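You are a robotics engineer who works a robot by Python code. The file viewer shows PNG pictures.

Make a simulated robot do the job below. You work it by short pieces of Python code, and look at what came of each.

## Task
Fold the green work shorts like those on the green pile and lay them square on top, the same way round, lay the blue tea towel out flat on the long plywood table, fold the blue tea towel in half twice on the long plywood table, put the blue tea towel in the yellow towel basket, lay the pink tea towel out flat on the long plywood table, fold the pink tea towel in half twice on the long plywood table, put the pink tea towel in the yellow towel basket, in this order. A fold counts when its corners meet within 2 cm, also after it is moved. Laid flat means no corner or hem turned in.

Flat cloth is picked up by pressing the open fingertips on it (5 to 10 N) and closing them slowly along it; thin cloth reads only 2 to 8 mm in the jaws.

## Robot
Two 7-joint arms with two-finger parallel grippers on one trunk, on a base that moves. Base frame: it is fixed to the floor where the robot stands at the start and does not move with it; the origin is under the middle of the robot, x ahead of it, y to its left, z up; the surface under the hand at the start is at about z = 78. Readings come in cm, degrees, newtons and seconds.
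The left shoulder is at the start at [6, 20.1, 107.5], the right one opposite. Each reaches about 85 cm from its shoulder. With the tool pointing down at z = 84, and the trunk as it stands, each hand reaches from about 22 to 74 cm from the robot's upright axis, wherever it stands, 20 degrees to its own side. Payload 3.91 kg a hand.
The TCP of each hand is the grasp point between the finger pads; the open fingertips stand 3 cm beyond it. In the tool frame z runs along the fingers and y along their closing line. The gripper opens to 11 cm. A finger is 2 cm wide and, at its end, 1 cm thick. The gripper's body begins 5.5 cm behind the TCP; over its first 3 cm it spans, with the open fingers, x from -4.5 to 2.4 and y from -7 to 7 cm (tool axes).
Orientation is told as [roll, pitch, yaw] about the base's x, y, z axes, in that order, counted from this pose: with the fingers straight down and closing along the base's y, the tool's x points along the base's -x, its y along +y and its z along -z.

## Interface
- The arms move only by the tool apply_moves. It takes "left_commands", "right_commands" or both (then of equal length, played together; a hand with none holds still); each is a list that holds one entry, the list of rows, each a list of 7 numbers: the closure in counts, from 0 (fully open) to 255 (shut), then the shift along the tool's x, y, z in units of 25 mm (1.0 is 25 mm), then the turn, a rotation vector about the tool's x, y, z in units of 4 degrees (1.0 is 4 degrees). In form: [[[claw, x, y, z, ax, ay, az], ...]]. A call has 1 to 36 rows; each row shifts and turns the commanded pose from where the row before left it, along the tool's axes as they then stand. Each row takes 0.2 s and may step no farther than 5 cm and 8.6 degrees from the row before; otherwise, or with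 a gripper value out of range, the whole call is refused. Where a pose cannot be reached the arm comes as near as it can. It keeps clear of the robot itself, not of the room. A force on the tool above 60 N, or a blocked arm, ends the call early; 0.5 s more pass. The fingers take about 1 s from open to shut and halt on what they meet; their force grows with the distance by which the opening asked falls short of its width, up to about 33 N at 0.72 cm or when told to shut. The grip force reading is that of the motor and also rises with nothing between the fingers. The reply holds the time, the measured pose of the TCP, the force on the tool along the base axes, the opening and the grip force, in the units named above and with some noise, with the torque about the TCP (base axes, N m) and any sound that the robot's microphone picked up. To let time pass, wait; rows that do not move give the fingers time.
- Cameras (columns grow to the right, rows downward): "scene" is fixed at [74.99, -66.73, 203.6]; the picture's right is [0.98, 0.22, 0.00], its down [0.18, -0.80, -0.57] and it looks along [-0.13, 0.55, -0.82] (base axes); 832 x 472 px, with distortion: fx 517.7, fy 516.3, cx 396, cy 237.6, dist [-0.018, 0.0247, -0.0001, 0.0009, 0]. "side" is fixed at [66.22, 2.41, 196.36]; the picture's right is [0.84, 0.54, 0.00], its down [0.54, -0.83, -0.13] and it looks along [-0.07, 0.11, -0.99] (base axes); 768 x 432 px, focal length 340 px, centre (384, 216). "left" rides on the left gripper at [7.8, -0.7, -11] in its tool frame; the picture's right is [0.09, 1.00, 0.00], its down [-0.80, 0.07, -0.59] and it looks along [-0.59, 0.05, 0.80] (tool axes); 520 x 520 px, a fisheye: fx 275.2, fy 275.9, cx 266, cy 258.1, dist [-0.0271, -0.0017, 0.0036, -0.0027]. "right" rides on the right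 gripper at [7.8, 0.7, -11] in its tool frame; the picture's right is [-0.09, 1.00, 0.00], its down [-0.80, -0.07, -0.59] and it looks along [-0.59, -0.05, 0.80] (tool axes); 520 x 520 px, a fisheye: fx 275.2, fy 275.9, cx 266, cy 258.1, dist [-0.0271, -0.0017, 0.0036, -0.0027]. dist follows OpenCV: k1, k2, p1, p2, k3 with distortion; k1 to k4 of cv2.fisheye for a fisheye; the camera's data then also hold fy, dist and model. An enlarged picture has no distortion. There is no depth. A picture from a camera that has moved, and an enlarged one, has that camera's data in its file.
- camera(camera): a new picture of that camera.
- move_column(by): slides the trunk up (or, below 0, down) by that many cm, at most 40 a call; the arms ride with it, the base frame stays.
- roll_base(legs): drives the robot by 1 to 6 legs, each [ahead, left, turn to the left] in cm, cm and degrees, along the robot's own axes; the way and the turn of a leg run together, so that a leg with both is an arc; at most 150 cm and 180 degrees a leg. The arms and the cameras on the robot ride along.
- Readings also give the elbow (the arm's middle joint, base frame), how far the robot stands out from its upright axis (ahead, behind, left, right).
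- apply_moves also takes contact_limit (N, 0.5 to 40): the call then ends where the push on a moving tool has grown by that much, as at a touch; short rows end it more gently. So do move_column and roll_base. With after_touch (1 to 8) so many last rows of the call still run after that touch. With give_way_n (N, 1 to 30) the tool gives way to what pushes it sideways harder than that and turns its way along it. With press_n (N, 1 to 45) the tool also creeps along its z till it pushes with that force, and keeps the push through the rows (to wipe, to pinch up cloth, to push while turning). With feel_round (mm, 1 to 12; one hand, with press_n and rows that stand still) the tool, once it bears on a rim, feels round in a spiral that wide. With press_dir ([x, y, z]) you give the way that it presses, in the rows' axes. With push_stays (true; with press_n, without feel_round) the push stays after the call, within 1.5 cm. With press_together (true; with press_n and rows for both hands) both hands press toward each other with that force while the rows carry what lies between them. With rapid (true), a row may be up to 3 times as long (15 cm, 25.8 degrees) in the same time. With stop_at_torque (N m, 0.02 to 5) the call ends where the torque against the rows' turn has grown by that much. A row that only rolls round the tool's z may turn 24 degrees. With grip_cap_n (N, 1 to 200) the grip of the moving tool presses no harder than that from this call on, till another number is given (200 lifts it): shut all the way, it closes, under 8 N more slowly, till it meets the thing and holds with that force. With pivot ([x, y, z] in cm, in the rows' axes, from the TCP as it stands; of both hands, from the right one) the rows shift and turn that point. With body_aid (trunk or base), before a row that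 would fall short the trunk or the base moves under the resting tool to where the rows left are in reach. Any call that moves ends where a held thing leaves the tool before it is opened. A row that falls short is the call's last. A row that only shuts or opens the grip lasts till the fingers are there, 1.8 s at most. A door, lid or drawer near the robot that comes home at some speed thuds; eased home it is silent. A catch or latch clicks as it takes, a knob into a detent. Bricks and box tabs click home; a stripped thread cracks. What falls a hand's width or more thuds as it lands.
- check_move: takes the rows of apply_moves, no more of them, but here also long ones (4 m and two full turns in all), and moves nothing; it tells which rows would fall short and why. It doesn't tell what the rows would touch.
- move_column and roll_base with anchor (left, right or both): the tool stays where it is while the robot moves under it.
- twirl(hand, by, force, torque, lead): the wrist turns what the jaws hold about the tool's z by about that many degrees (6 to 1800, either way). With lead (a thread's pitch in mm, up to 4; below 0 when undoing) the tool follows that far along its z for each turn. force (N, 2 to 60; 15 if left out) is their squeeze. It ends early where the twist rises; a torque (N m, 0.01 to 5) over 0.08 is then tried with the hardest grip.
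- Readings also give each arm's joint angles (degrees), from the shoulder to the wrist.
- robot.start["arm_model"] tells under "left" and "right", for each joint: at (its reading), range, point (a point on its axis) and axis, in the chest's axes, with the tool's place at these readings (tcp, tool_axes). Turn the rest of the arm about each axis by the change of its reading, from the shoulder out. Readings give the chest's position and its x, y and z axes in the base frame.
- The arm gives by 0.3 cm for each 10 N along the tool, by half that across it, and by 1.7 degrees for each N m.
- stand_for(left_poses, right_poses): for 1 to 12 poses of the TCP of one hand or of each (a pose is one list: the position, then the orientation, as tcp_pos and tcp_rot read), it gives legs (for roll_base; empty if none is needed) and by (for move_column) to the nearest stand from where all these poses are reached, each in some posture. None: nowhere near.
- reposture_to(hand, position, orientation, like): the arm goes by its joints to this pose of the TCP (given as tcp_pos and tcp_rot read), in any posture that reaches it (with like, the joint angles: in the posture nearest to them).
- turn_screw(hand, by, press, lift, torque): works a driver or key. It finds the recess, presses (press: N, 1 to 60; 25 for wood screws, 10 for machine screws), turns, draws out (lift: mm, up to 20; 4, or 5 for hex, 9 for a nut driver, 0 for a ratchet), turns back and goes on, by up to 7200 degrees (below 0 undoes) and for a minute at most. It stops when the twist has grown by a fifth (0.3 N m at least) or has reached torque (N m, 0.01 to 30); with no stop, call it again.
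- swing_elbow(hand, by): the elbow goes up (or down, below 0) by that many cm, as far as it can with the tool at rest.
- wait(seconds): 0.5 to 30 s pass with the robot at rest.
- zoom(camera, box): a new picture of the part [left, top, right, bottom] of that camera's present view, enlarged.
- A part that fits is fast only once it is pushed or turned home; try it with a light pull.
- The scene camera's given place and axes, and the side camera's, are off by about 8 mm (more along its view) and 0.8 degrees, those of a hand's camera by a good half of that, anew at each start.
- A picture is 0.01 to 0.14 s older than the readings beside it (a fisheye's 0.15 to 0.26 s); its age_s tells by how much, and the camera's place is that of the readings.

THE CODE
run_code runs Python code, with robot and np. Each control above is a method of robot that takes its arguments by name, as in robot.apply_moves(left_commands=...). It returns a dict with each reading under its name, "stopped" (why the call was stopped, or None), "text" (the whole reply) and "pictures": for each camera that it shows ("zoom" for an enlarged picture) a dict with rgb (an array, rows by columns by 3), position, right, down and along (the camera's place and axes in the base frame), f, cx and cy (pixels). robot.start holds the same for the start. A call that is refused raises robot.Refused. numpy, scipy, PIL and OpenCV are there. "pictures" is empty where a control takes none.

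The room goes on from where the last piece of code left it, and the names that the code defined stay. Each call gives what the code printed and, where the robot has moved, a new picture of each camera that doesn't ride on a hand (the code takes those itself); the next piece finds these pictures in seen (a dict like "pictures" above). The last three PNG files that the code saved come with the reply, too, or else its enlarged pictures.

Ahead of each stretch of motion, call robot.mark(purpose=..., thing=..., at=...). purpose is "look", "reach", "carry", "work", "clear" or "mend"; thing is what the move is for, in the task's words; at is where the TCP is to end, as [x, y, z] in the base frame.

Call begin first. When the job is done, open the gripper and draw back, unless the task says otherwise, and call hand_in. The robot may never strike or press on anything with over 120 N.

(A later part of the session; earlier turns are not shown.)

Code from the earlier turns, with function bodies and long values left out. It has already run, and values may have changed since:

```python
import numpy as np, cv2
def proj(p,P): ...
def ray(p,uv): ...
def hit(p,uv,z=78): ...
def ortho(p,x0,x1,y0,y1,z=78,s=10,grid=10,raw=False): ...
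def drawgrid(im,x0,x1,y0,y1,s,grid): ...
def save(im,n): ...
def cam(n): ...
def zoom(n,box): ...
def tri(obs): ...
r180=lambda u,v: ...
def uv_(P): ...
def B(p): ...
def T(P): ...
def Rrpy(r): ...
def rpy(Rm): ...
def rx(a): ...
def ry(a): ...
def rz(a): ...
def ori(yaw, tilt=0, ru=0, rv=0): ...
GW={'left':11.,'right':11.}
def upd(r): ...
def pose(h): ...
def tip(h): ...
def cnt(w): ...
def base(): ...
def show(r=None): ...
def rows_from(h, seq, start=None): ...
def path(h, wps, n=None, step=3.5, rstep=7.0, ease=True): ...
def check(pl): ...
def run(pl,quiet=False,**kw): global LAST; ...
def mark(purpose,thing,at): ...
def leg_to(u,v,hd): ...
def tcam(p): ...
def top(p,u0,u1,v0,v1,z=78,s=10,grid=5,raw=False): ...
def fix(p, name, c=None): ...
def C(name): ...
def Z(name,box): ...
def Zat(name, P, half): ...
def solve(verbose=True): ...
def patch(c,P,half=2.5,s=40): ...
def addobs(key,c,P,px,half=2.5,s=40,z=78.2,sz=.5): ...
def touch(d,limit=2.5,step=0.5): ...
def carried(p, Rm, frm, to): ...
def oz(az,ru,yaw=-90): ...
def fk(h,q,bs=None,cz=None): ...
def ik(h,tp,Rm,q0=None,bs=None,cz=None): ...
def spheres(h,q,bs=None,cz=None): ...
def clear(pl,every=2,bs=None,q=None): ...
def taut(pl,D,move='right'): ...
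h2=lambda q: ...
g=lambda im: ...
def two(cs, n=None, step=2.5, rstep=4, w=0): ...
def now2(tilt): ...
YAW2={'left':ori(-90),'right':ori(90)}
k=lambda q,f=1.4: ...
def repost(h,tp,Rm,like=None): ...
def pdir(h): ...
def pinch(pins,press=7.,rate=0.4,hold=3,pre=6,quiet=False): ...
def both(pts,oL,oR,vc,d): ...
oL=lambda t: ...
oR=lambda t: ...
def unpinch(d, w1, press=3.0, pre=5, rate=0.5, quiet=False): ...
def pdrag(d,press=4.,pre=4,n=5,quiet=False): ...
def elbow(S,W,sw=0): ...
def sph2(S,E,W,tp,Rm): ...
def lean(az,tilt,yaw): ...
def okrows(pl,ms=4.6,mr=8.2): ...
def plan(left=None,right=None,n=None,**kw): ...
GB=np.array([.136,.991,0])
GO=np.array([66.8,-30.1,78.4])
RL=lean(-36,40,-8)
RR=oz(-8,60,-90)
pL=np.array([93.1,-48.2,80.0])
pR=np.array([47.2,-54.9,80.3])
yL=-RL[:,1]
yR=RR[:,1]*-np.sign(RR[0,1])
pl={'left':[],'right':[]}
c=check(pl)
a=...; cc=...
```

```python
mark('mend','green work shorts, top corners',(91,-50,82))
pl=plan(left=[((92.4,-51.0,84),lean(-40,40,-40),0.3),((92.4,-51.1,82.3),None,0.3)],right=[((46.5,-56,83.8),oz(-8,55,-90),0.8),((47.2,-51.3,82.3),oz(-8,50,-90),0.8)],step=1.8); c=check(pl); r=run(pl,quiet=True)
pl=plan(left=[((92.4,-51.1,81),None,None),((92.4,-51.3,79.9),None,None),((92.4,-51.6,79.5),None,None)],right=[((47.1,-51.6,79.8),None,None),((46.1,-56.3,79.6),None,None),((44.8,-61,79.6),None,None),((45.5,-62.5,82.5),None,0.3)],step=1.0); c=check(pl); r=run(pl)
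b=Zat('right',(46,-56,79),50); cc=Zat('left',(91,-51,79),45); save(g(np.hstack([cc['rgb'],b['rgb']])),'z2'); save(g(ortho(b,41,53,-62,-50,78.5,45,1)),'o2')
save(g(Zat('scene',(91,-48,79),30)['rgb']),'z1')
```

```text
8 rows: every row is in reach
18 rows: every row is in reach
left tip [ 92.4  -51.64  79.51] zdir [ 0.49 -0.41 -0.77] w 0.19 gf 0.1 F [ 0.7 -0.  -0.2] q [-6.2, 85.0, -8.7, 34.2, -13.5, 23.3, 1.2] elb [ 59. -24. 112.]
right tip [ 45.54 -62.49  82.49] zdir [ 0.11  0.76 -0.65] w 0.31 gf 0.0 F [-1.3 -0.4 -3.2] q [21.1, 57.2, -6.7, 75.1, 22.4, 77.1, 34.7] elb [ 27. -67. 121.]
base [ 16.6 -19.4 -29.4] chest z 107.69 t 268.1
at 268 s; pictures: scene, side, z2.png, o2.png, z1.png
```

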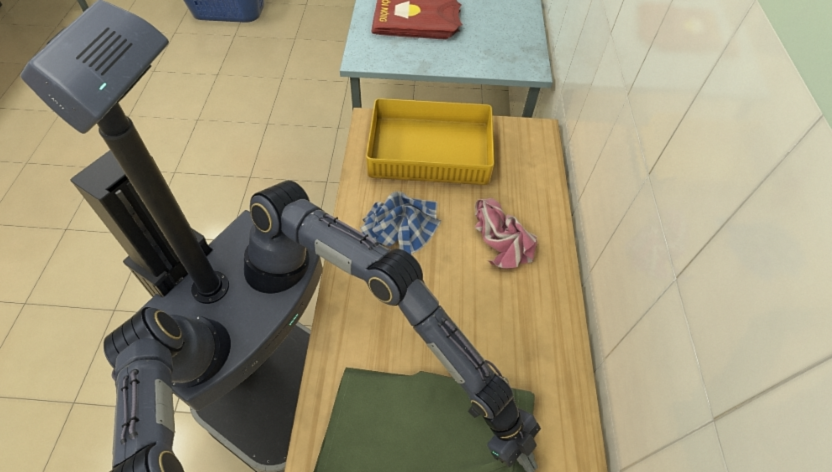

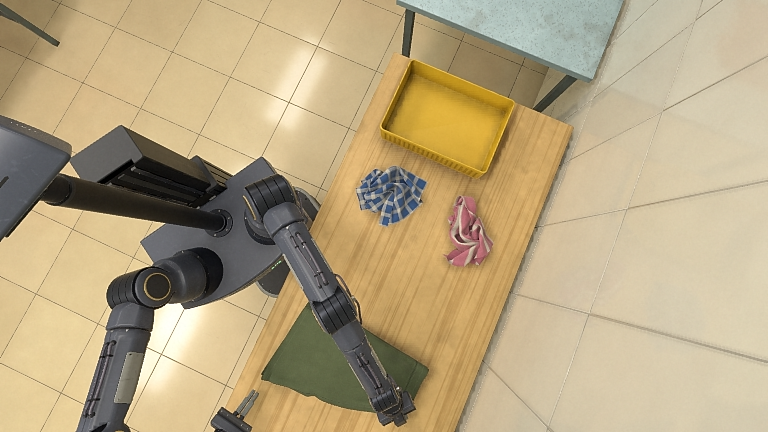

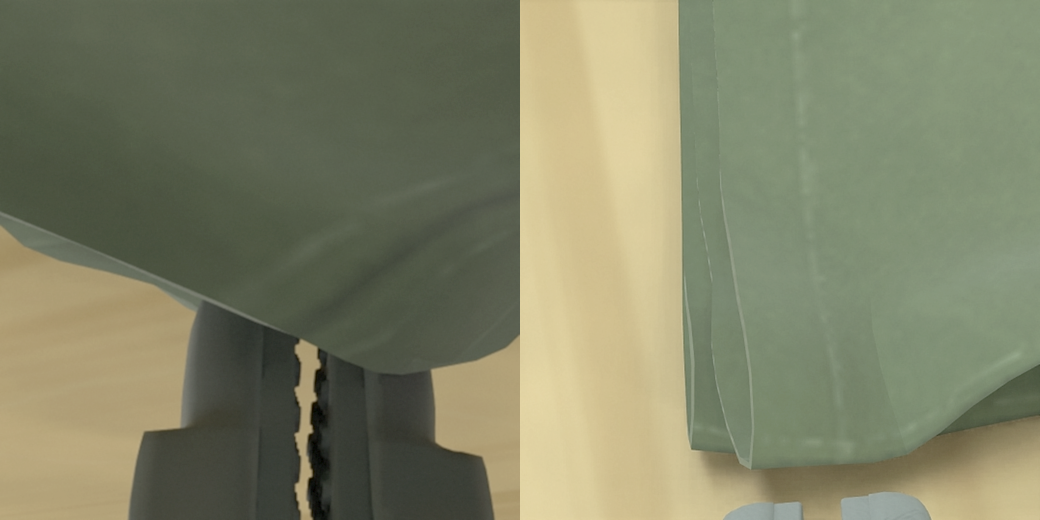

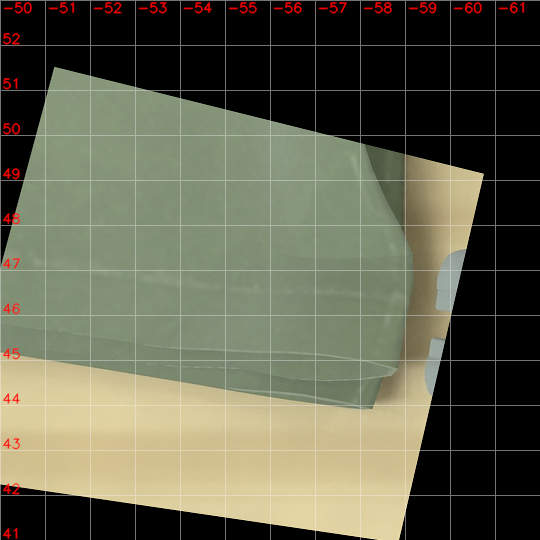

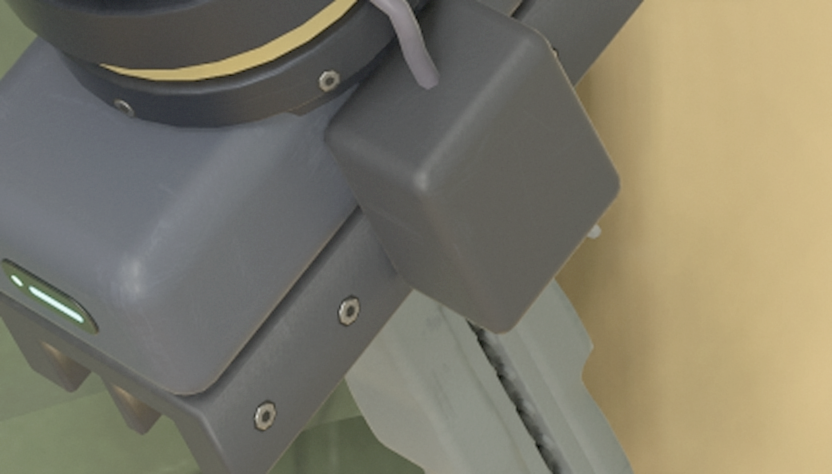

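```python
show()
c=C('left'); save(g(c['rgb']),'l.png')
c=C('scene'); save(c['rgb'],'s.png')
```

```text
left tip [ 92.4  -51.64  79.51] zdir [ 0.49 -0.41 -0.77] w 0.19 gf 0.1 F [ 0.7 -0.  -0.2] q [-6.2, 85.0, -8.7, 34.2, -13.5, 23.3, 1.2] elb [ 59. -24. 112.]
right tip [ 45.54 -62.49  82.49] zdir [ 0.11  0.76 -0.65] w 0.31 gf 0.0 F [-1.3 -0.4 -3.2] q [21.1, 57.2, -6.7, 75.1, 22.4, 77.1, 34.7] elb [ 27. -67. 121.]
base [ 16.6 -19.4 -29.4] chest z 107.69 t 268.1
at 268 s; pictures: l.png, s.png
```

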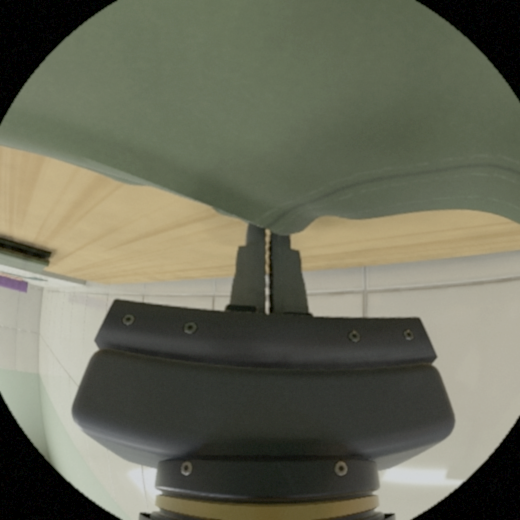

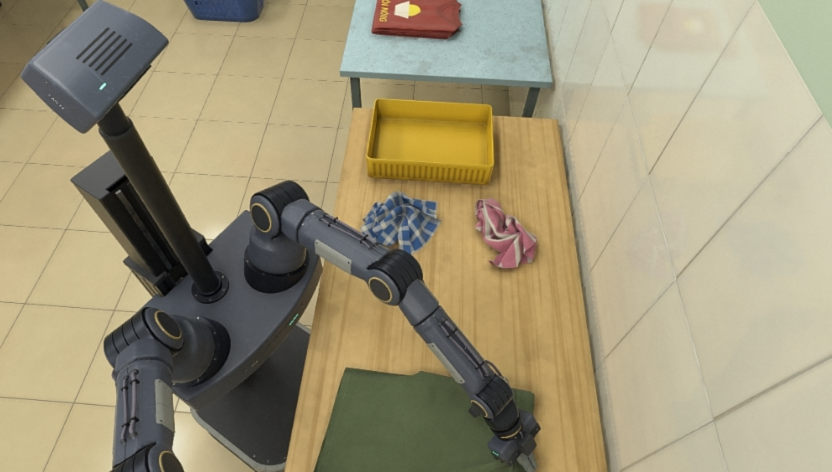

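```python
cl=Z('left',[186,160,346,320]); save(g(cl['rgb']),'l.png')
cr=Zat('right',[92,-52,79],50); save(g(cr['rgb']),'r.png')
cs=Zat('side',[92,-52,79],50); save(g(cs['rgb']),'s.png')
print(proj(cl,tip('left')),proj(cr,tip('left')),proj(cs,tip('left')))
print(proj(cl,[92.6,-53,78.3]),proj(cr,[92.6,-53,78.3]))
print(pose('left')[1])
```

```text
[259.91095329 251.21149063] [550.55542483 309.1119751 ] [398.1021526  316.25956999]
[218.11619428 209.8719596 ] [530.90684265 343.87919702]
[[-5.86821043e-01  6.44123630e-01  4.90658551e-01]
 [ 4.94149202e-01  7.64921401e-01 -4.13172865e-01]
 [-6.41449632e-01  2.77555756e-17 -7.67165152e-01]]
at 268 s; pictures: l.png, r.png, s.png
```

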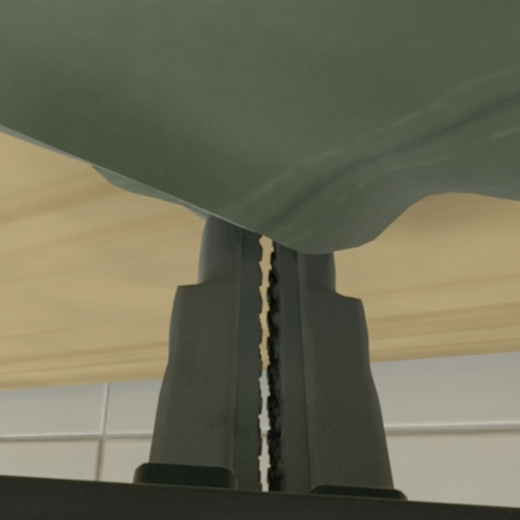

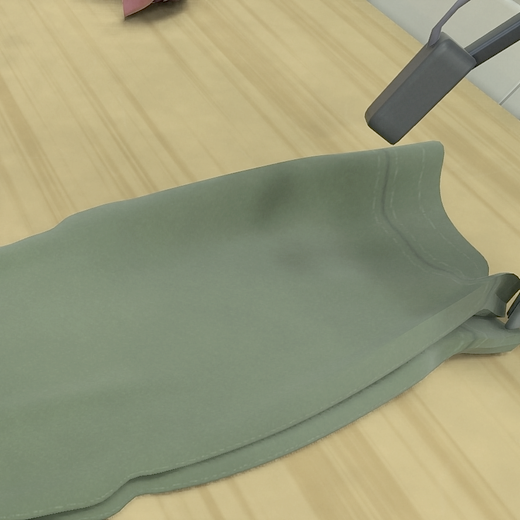

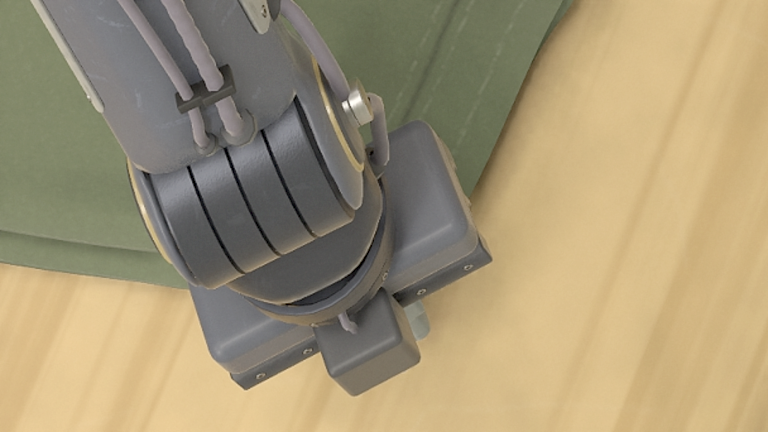

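```python
c0=C('right'); save(g(c0['rgb']),'r0.png'); a=proj(c0,tip('left')); print(a)
cr=Z('right',[a[0]-28,a[1]-28,min(a[0]+28,520),a[1]+28]); save(g(cr['rgb']),'r.png')
print(proj(cr,tip('left')),proj(cr,[92.6,-53,78.3]))
```

```text
[548.66565931 122.07995279]
Traceback (most recent call last):
  File "code80", line 2, in <module>
    cr=Z('right',[a[0]-28,a[1]-28,min(a[0]+28,520),a[1]+28]); save(g(cr['rgb']),'r.png')
  File "code12", line 12, in Z
    def Z(name,box): return fix(zoom(name,box),name)
                                ~~~~^^^^^^^^^^
  File "code2", line 56, in zoom
    def zoom(n,box): return robot.zoom(camera=n,box=[int(b) for b in box])['pictures']['zoom']
                            ~~~~~~~~~~^^^^^^^^^^^^^^^^^^^^^^^^^^^^^^^^^^^^
Refused: the box must be [left, top, right, bottom]
at 268 s; pictures: r0.png
```

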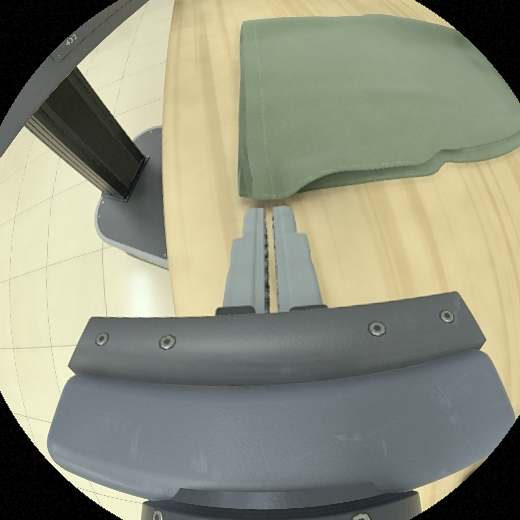

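```python
cr=Z('right',[470,95,520,165]); save(g(cr['rgb']),'r.png')
print(proj(cr,tip('left')),proj(cr,[92.6,-53,78.3]))
cr2=Z('right',[490,105,520,145]); save(g(cr2['rgb']),'r2.png')
```

```text
[552.26151959 326.9656612 ] [531.47702488 363.74282575]
at 268 s; pictures: r.png, r2.png
```

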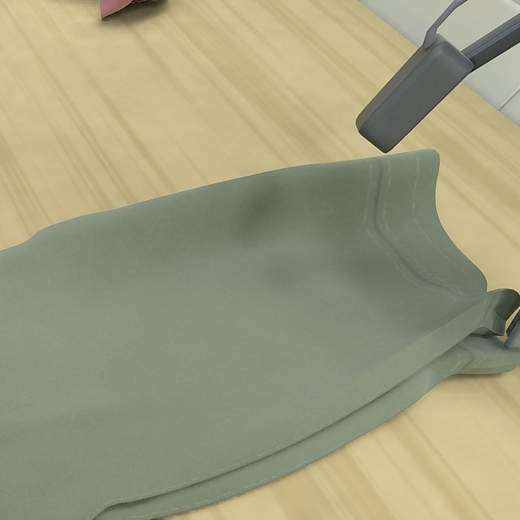

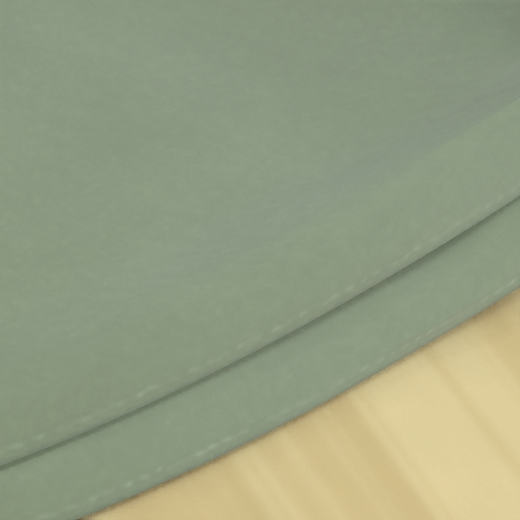

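```python
mark('work','green work shorts: smooth the waist corner',tip('left')+[0.3,-1.6,-0.4])
r=pdrag({'left':(0.3,-1.6,0)},press=4.)
cl=Z('left',[186,160,346,320]); save(g(cl['rgb']),'l.png')
cr=Z('right',[470,95,520,165]); save(g(cr['rgb']),'r.png')
```

```text
left tip [ 92.76 -53.15  78.95] zdir [ 0.49 -0.41 -0.77] w 0.19 gf 0.0 F [0.  2.2 4.3] q [-6.3, 89.9, -8.4, 25.3, -13.3, 27.4, 1.0] elb [ 59. -25. 109.]
right tip [ 45.52 -62.47  82.49] zdir [ 0.11  0.76 -0.65] w 0.31 gf 0.2 F [-1.4 -0.5 -3.2] q [21.1, 57.3, -6.7, 75.0, 22.4, 77.1, 34.8] elb [ 27. -67. 121.]
base [ 16.6 -19.4 -29.4] chest z 107.69 t 270.3
at 270 s; pictures: scene, side, l.png, r.png
```

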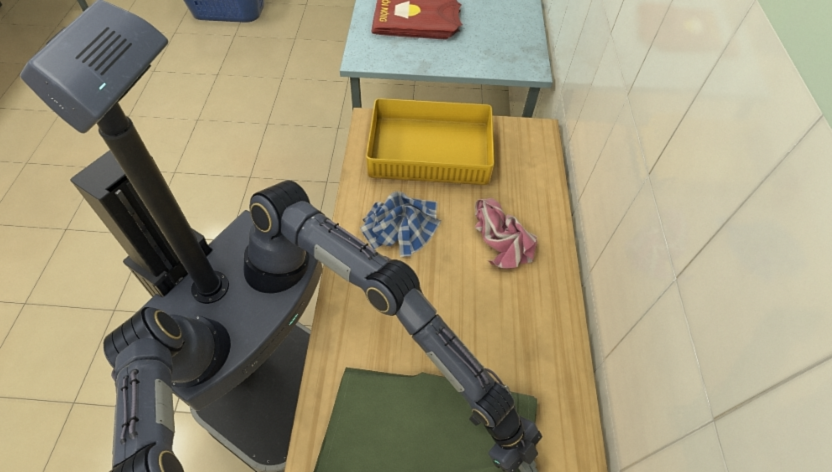

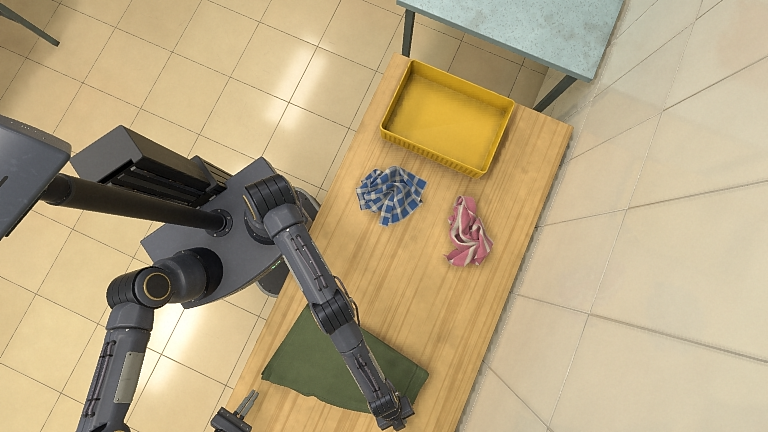

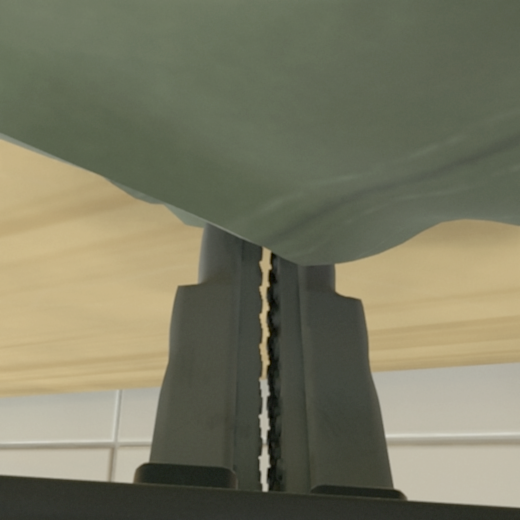

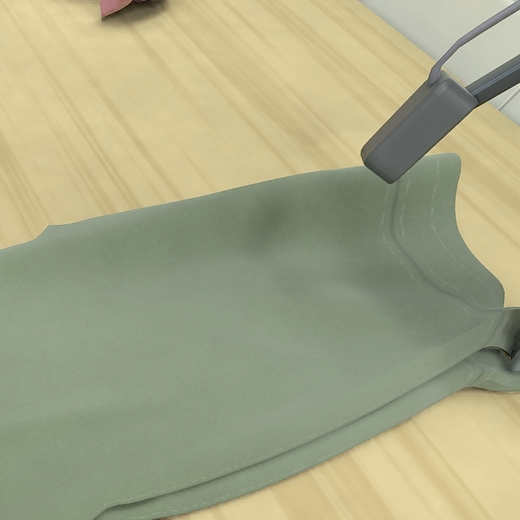

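```python
p=tip('left'); q=p+[-2.5,2.,7.]
mark('clear','green work shorts',q)
pl=plan(left=[(p+[0,0,2.5],None,None),(q,lean(-40,15,-40),None)],step=2.0); r=run(pl)
cl=C('left'); save(g(cl['rgb']),'l.png')
cz=Zat('left',[93,-52,79],60); save(g(cz['rgb']),'lz.png')
cr=Z('right',[470,95,520,165]); save(g(cr['rgb']),'r.png')
```

```text
left tip [ 92.3  -52.93  83.26] zdir [ 0.4  -0.34 -0.85] w 0.19 gf 0.1 F [ 0.3  0.2 -0.3] q [-6.4, 96.4, -2.8, 1.3, -15.5, 53.4, -2.7] elb [ 58. -26. 106.]
right tip [ 45.5  -62.53  82.63] zdir [ 0.1   0.76 -0.64] w 0.31 gf 0.1 F [-1.1 -0.6 -2.6] q [21.4, 58.1, -6.7, 74.7, 22.4, 76.7, 34.3] elb [ 27. -67. 122.]
base [ 16.6 -19.4 -29.4] chest z 108.48 t 271.7
at 272 s; pictures: scene, side, l.png, lz.png, r.png
```

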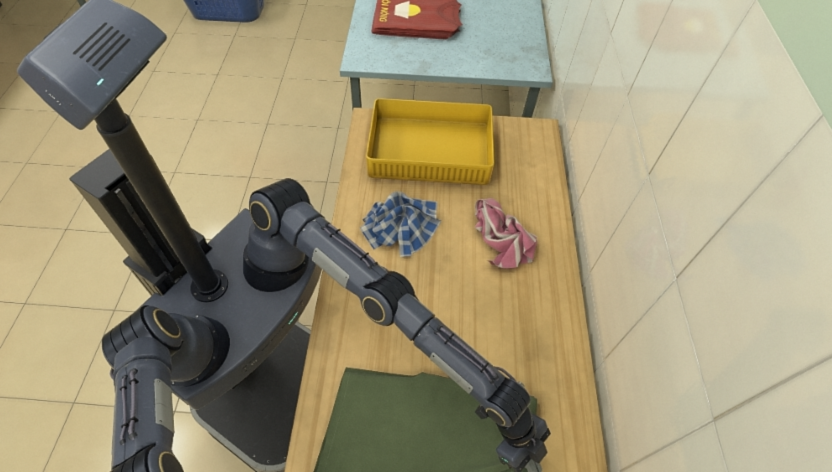

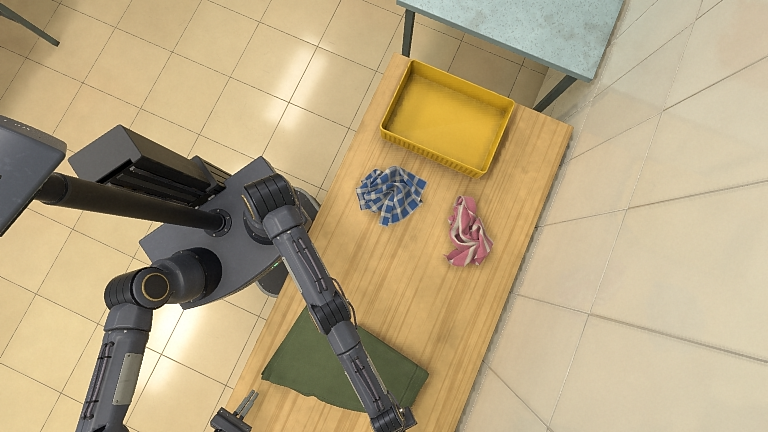

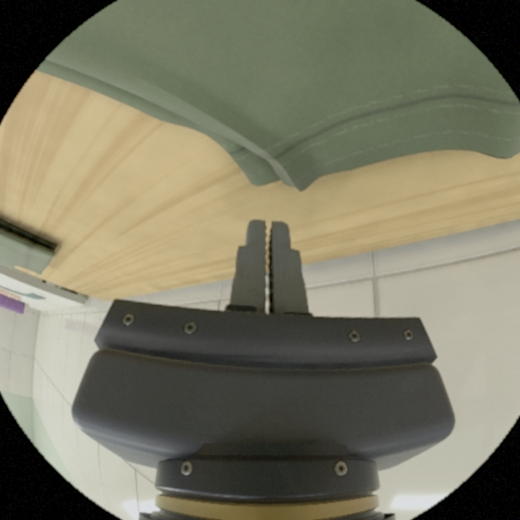

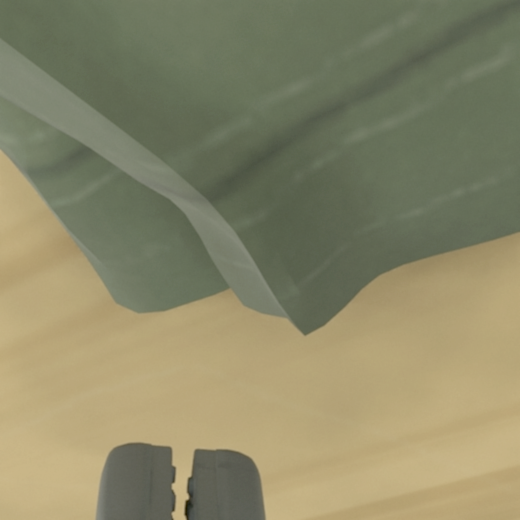

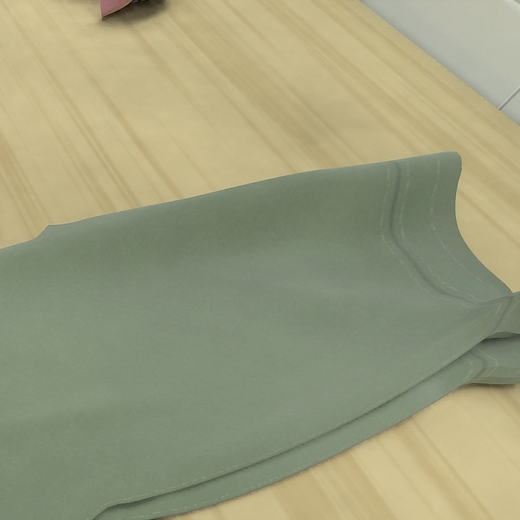

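```python
print('bottom',hit(cz,(128,308),78.3))
for z in (78.6,79,79.5,80,80.5): print(z,'top corner',hit(cz,(246,306),z),'ridge',hit(cz,(305,333),z))
cs=Zat('side',[93,-52,79],35); save(g(cs['rgb']),'s.png')
cs2=Zat('scene',[93,-48,79],45); save(g(cs2['rgb']),'s2.png')
save(ortho(dict(cl,rgb=g(cl['rgb'])),70,100,-65,-28,78.6,s=20,grid=2),'o.png')
```

```text
bottom [ 92.96535511 -54.80711103  78.3       ]
78.6 top corner [ 93.80354039 -52.62245472  78.6       ] ridge [ 95.10809622 -52.09533613  78.6       ]
79 top corner [ 93.37066634 -52.33807036  79.        ] ridge [ 94.63253645 -51.82819936  79.        ]
79.5 top corner [ 92.82957378 -51.98258991  79.5       ] ridge [ 94.03808675 -51.49427838  79.5       ]
80 top corner [ 92.28848121 -51.62710946  80.        ] ridge [ 93.44363704 -51.16035741  80.        ]
80.5 top corner [ 91.74738865 -51.27162901  80.5       ] ridge [ 92.84918733 -50.82643644  80.5       ]
at 272 s; pictures: s.png, s2.png, o.png
```

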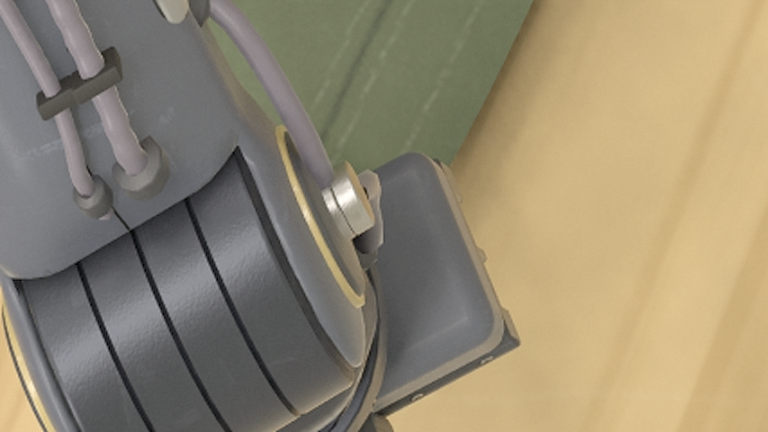

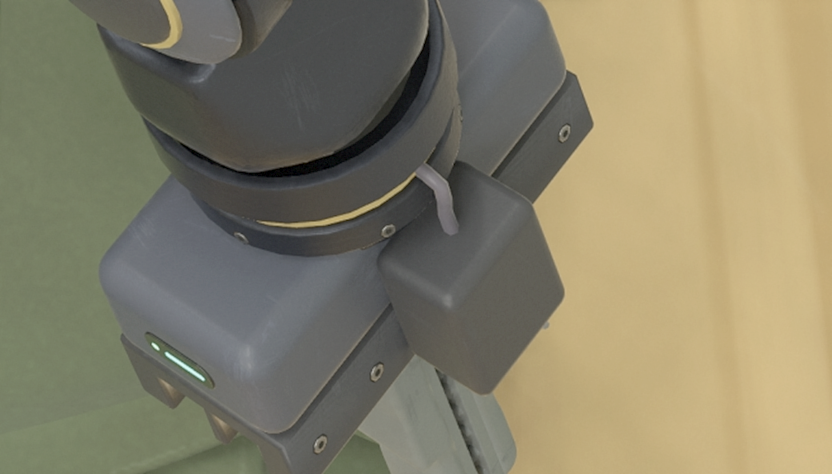

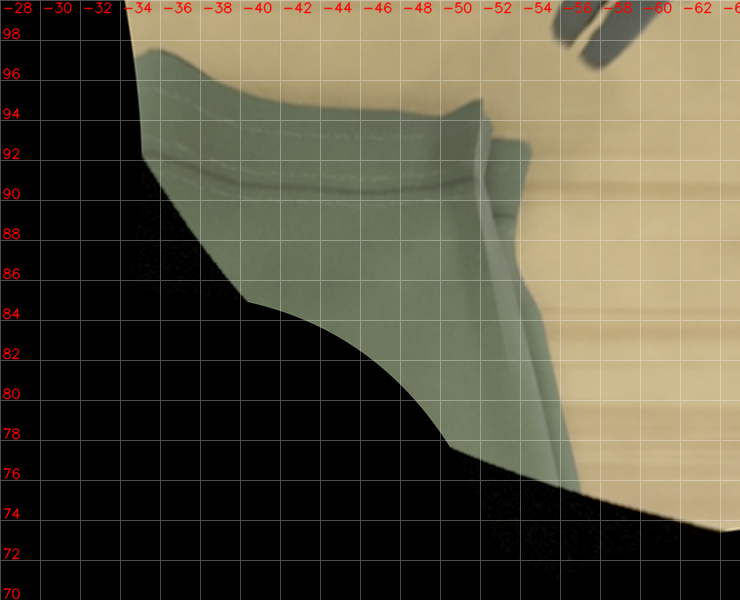

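```python
cz1=cz
Rl=lean(-40,40,-40)
mark('work','green work shorts: smooth the waist corner',[92.6,-51.6,79.2])
pl=plan(left=[((92.5,-52.4,82.0),Rl,None)],step=2.0); r=run(pl)
cz2=Zat('left',[93,-52,79],60); save(g(cz2['rgb']),'lz.png')
cr=Z('right',[470,95,520,165]); save(g(cr['rgb']),'r.png')
```

```text
left tip [ 92.39 -52.23  81.87] zdir [ 0.49 -0.41 -0.77] w 0.19 gf 0.1 F [ 0.8  0.1 -0.7] q [-6.6, 83.9, -6.6, 33.4, -17.4, 25.7, 3.5] elb [ 59. -23. 113.]
right tip [ 45.51 -62.51  82.48] zdir [ 0.11  0.76 -0.64] w 0.31 gf 0.1 F [-1.4 -0.6 -3. ] q [21.4, 58.1, -6.7, 74.7, 22.4, 76.7, 34.4] elb [ 27. -67. 122.]
base [ 16.6 -19.4 -29.4] chest z 108.34 t 272.7
at 273 s; pictures: scene, side, lz.png, r.png
```

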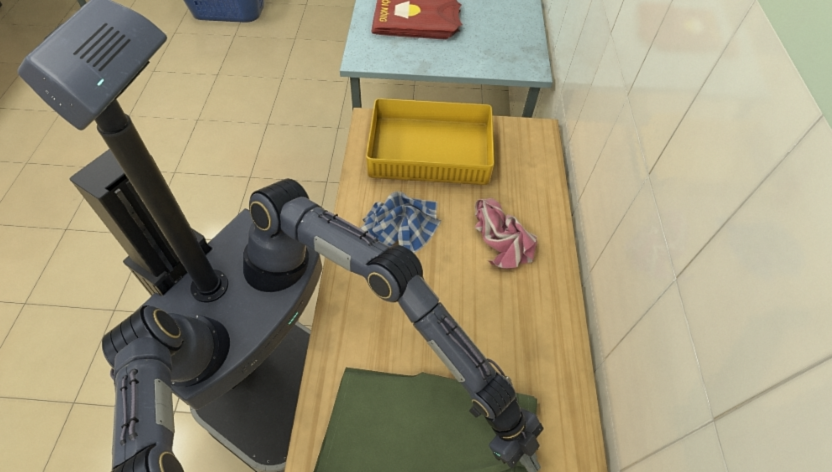

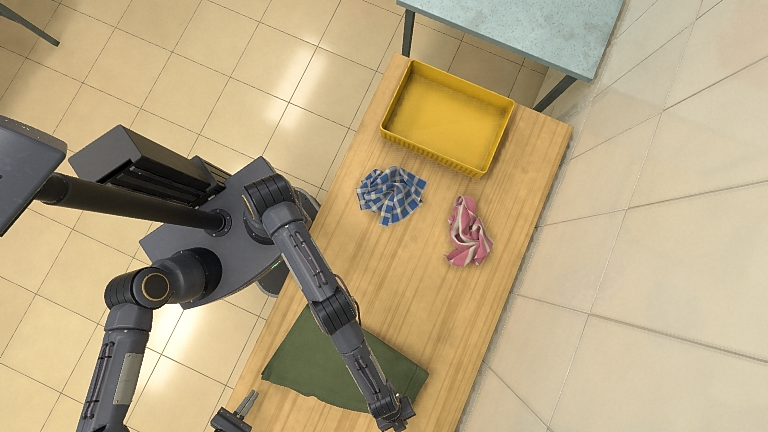

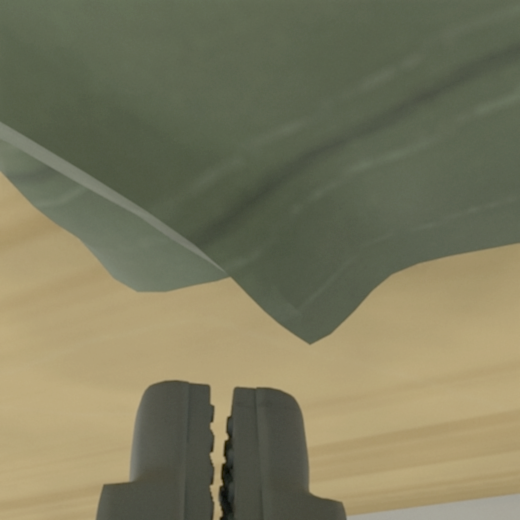

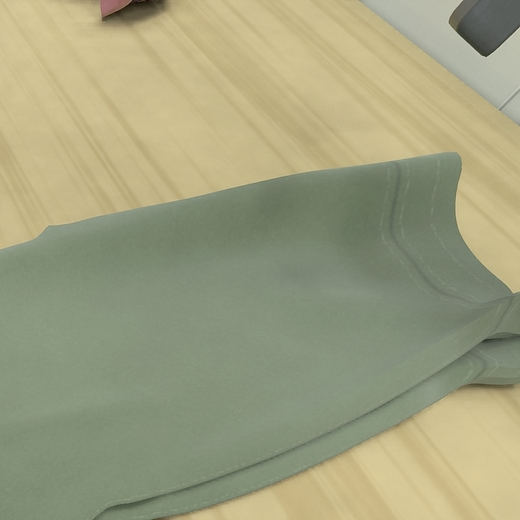

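```python
print(tri([(cz1,(305,334)),(cz2,(311,344))]))
print(tri([(cz1,(294,306)),(cz2,(299,316))]))
print(tri([(cz1,(205,200)),(cz2,(195,247))]))
print(tri([(cz1,(132,311)),(cz2,(140,291))]))
```

```text
(array([ 93.21553133, -51.02383919,  80.21700325]), [0.01, 0.01])
(array([ 92.81695468, -51.01052112,  79.90868445]), [0.01, 0.01])
(array([ 89.6239682, -50.5908608,  80.3693539]), [0.02, 0.02])
(array([ 92.91229233, -54.53315988,  78.53709422]), [0.09, 0.09])
at 273 s; pictures: none, as the robot has not moved
```

```python
r=touch({'left':(92.45,-51.55,79.35)})
cz=Zat('left',[93,-52,79],60); save(g(cz['rgb']),'lz.png')
cr=Z('right',[470,95,520,165]); save(g(cr['rgb']),'r.png')
```

```text
left tip [ 92.37 -51.67  79.38] zdir [ 0.49 -0.41 -0.77] w 0.19 gf 0.0 F [ 0.6 -0.1  1.3] q [-5.4, 86.0, -6.5, 33.2, -17.4, 23.5, 3.0] elb [ 60. -23. 112.]
right tip [ 45.5  -62.52  82.48] zdir [ 0.11  0.76 -0.65] w 0.31 gf 0.0 F [-1.4 -0.6 -3. ] q [21.4, 58.1, -6.7, 74.7, 22.4, 76.7, 34.3] elb [ 27. -67. 122.]
base [ 16.6 -19.4 -29.4] chest z 108.34 t 274.3
at 274 s; pictures: scene, side, lz.png, r.png
```

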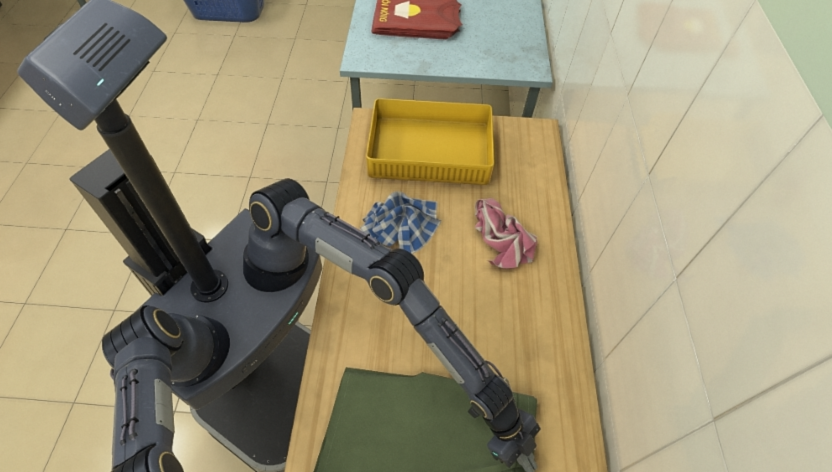

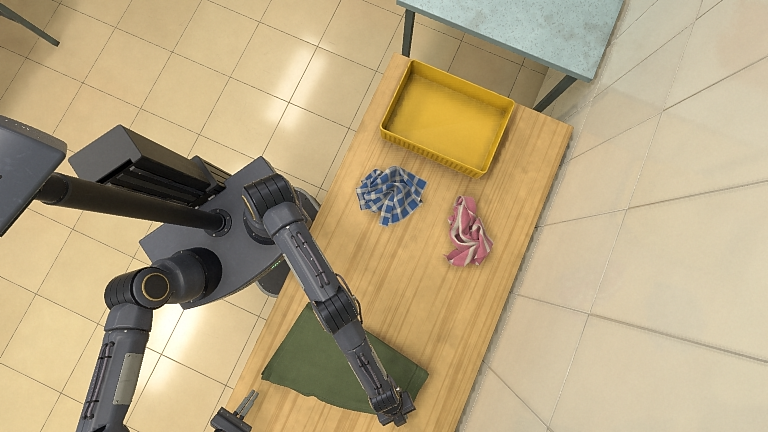

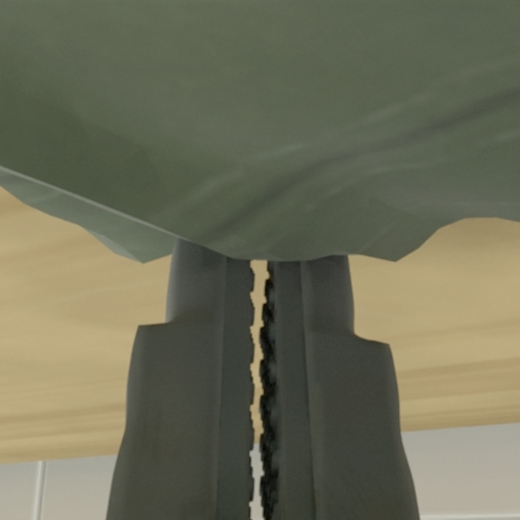

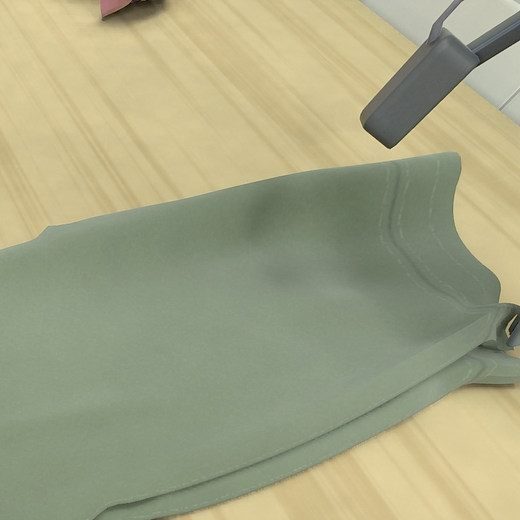

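```python
r=pdrag({'left':(-0.1,-2.0,0)},press=3.)
cz=Zat('left',[93,-53.5,79],60); save(g(cz['rgb']),'lz.png')
cr=Z('right',[470,95,520,165]); save(g(cr['rgb']),'r.png')
```

```text
left tip [ 92.3  -53.58  79.1 ] zdir [ 0.49 -0.41 -0.77] w 0.19 gf 0.1 F [0.9 1.8 3.5] q [-6.3, 90.6, -6.4, 24.8, -17.2, 27.8, 3.3] elb [ 59. -25. 109.]
right tip [ 45.5  -62.5   82.48] zdir [ 0.11  0.76 -0.65] w 0.31 gf 0.1 F [-1.4 -0.6 -2.7] q [21.3, 58.1, -6.7, 74.7, 22.4, 76.7, 34.4] elb [ 27. -67. 122.]
base [ 16.6 -19.4 -29.4] chest z 108.34 t 276.6
at 277 s; pictures: scene, side, lz.png, r.png
```

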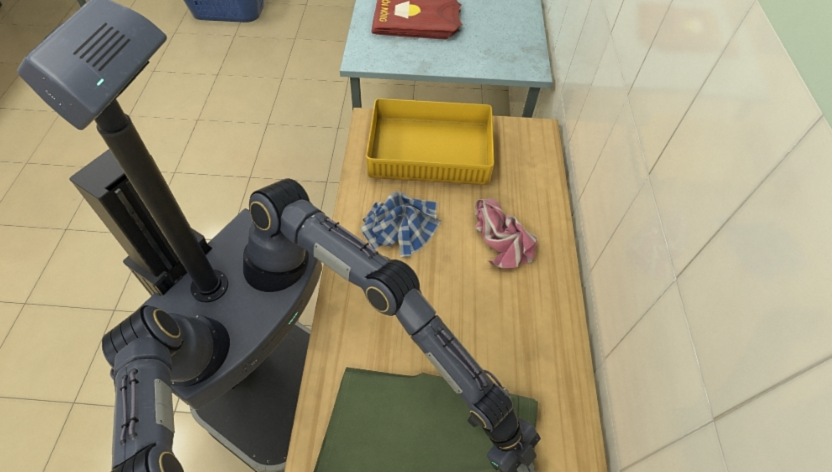

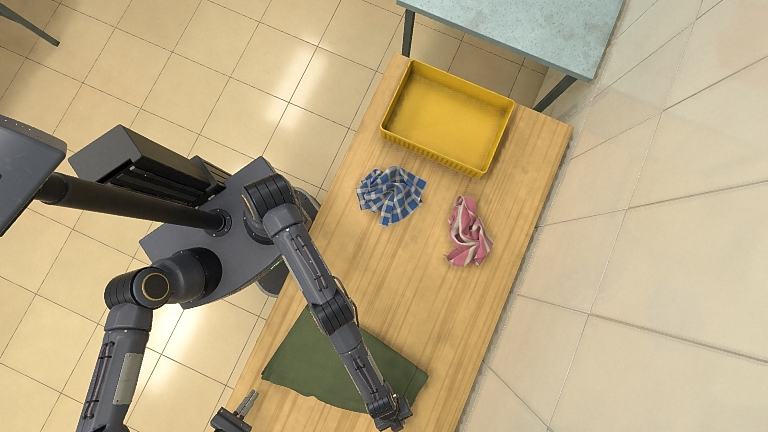

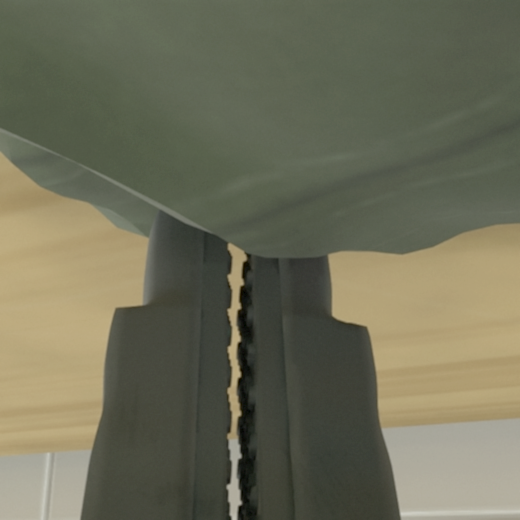

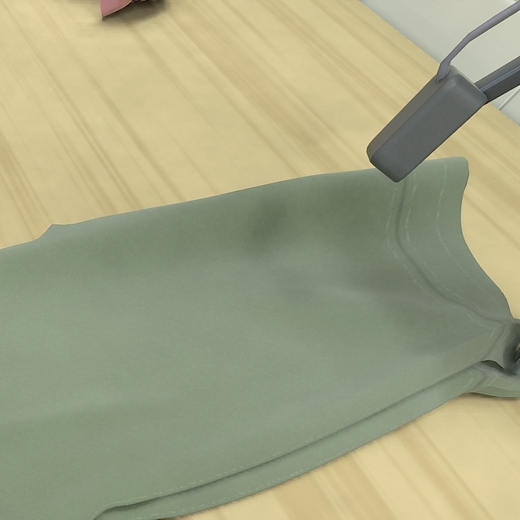

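```python
p=tip('left'); q=p+[-4.5,2.5,7.]
mark('clear','green work shorts',q)
pl=plan(left=[(p+[-0.2,0,2.6],None,None),(q,lean(-40,28,-40),None)],step=2.0); r=run(pl)
cl=C('left'); save(ortho(dict(cl,rgb=g(cl['rgb'])),70,100,-65,-28,78.6,s=20,grid=2),'o.png')
cz=Zat('left',[93,-54,79],50); save(g(cz['rgb']),'lz.png')
cr=Z('right',[470,95,520,165]); save(g(cr['rgb']),'r.png')
```

```text
left tip [ 87.74 -51.1   86.03] zdir [ 0.36 -0.31 -0.88] w 0.19 gf 0.0 F [ 0.2 -0.  -0.5] q [-11.1, 75.9, -7.2, 39.5, -16.6, 40.1, 5.6] elb [ 58. -23. 118.]
right tip [ 45.52 -62.52  82.48] zdir [ 0.11  0.76 -0.64] w 0.31 gf 0.0 F [-1.4 -0.7 -3.1] q [21.3, 58.1, -6.7, 74.7, 22.4, 76.7, 34.4] elb [ 27. -67. 122.]
base [ 16.6 -19.4 -29.4] chest z 108.34 t 278.5
at 278 s; pictures: scene, side, o.png, lz.png, r.png
```

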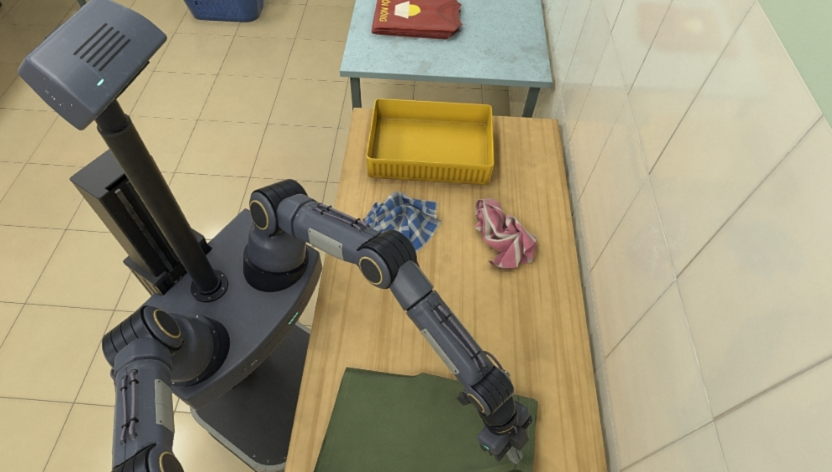

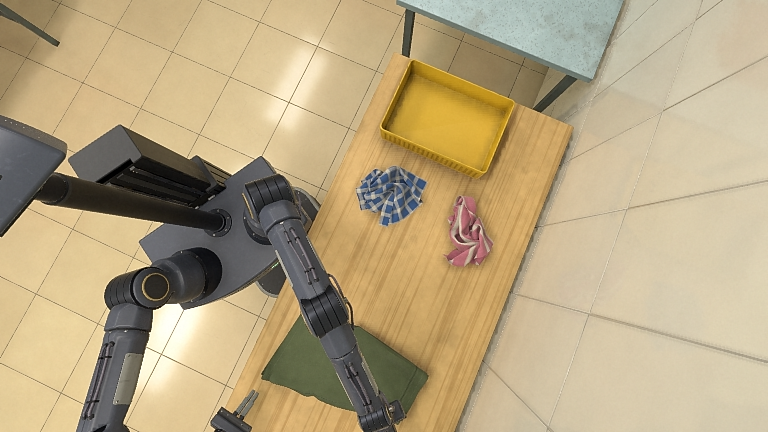

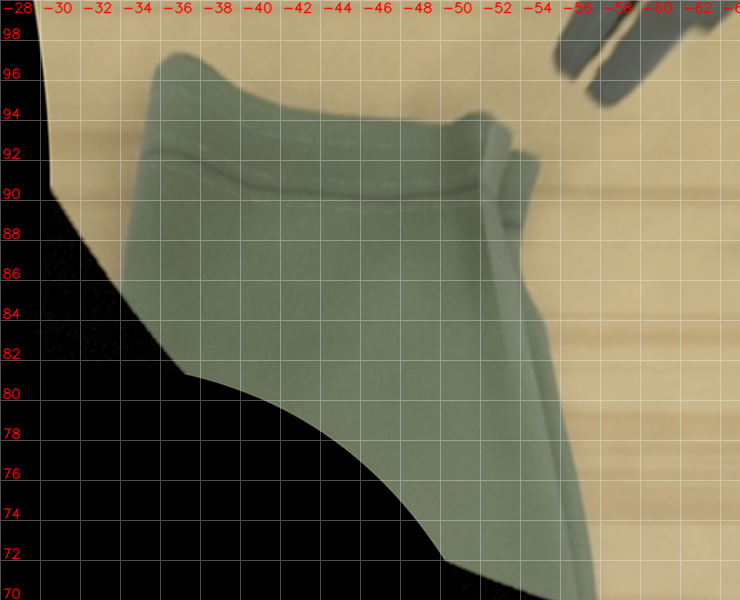

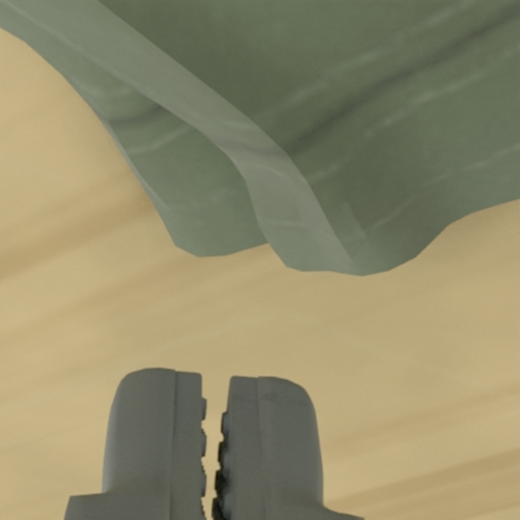

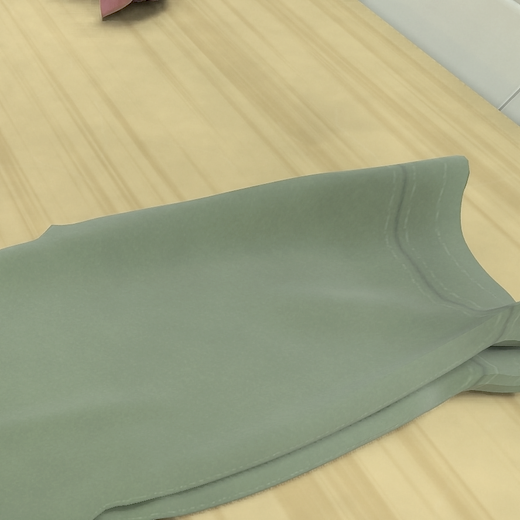

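```python
cs=Zat('side',[68,-44,78.4],110); save(ortho(dict(cs,rgb=g(cs['rgb'])),40,100,-65,-25,78.4,s=14,grid=2),'o.png')
cs=Zat('scene',[68,-40,78.4],150); save(ortho(dict(cs,rgb=g(cs['rgb'])),40,100,-65,-25,78.4,s=14,grid=2),'o2.png')
cr=C('right'); save(ortho(dict(cr,rgb=g(cr['rgb'])),40,100,-65,-25,78.4,s=14,grid=2),'o3.png')
print(YAW2, GW)
```

```text
{'left': array([[-2.22044605e-16,  1.00000000e+00,  0.00000000e+00],
       [ 1.00000000e+00,  2.22044605e-16,  0.00000000e+00],
       [ 0.00000000e+00,  0.00000000e+00, -1.00000000e+00]]), 'right': array([[-2.22044605e-16, -1.00000000e+00,  0.00000000e+00],
       [-1.00000000e+00,  2.22044605e-16,  0.00000000e+00],
       [ 0.00000000e+00,  0.00000000e+00, -1.00000000e+00]])} {'left': 0.3, 'right': 0.3}
at 278 s; pictures: o.png, o2.png, o3.png
```

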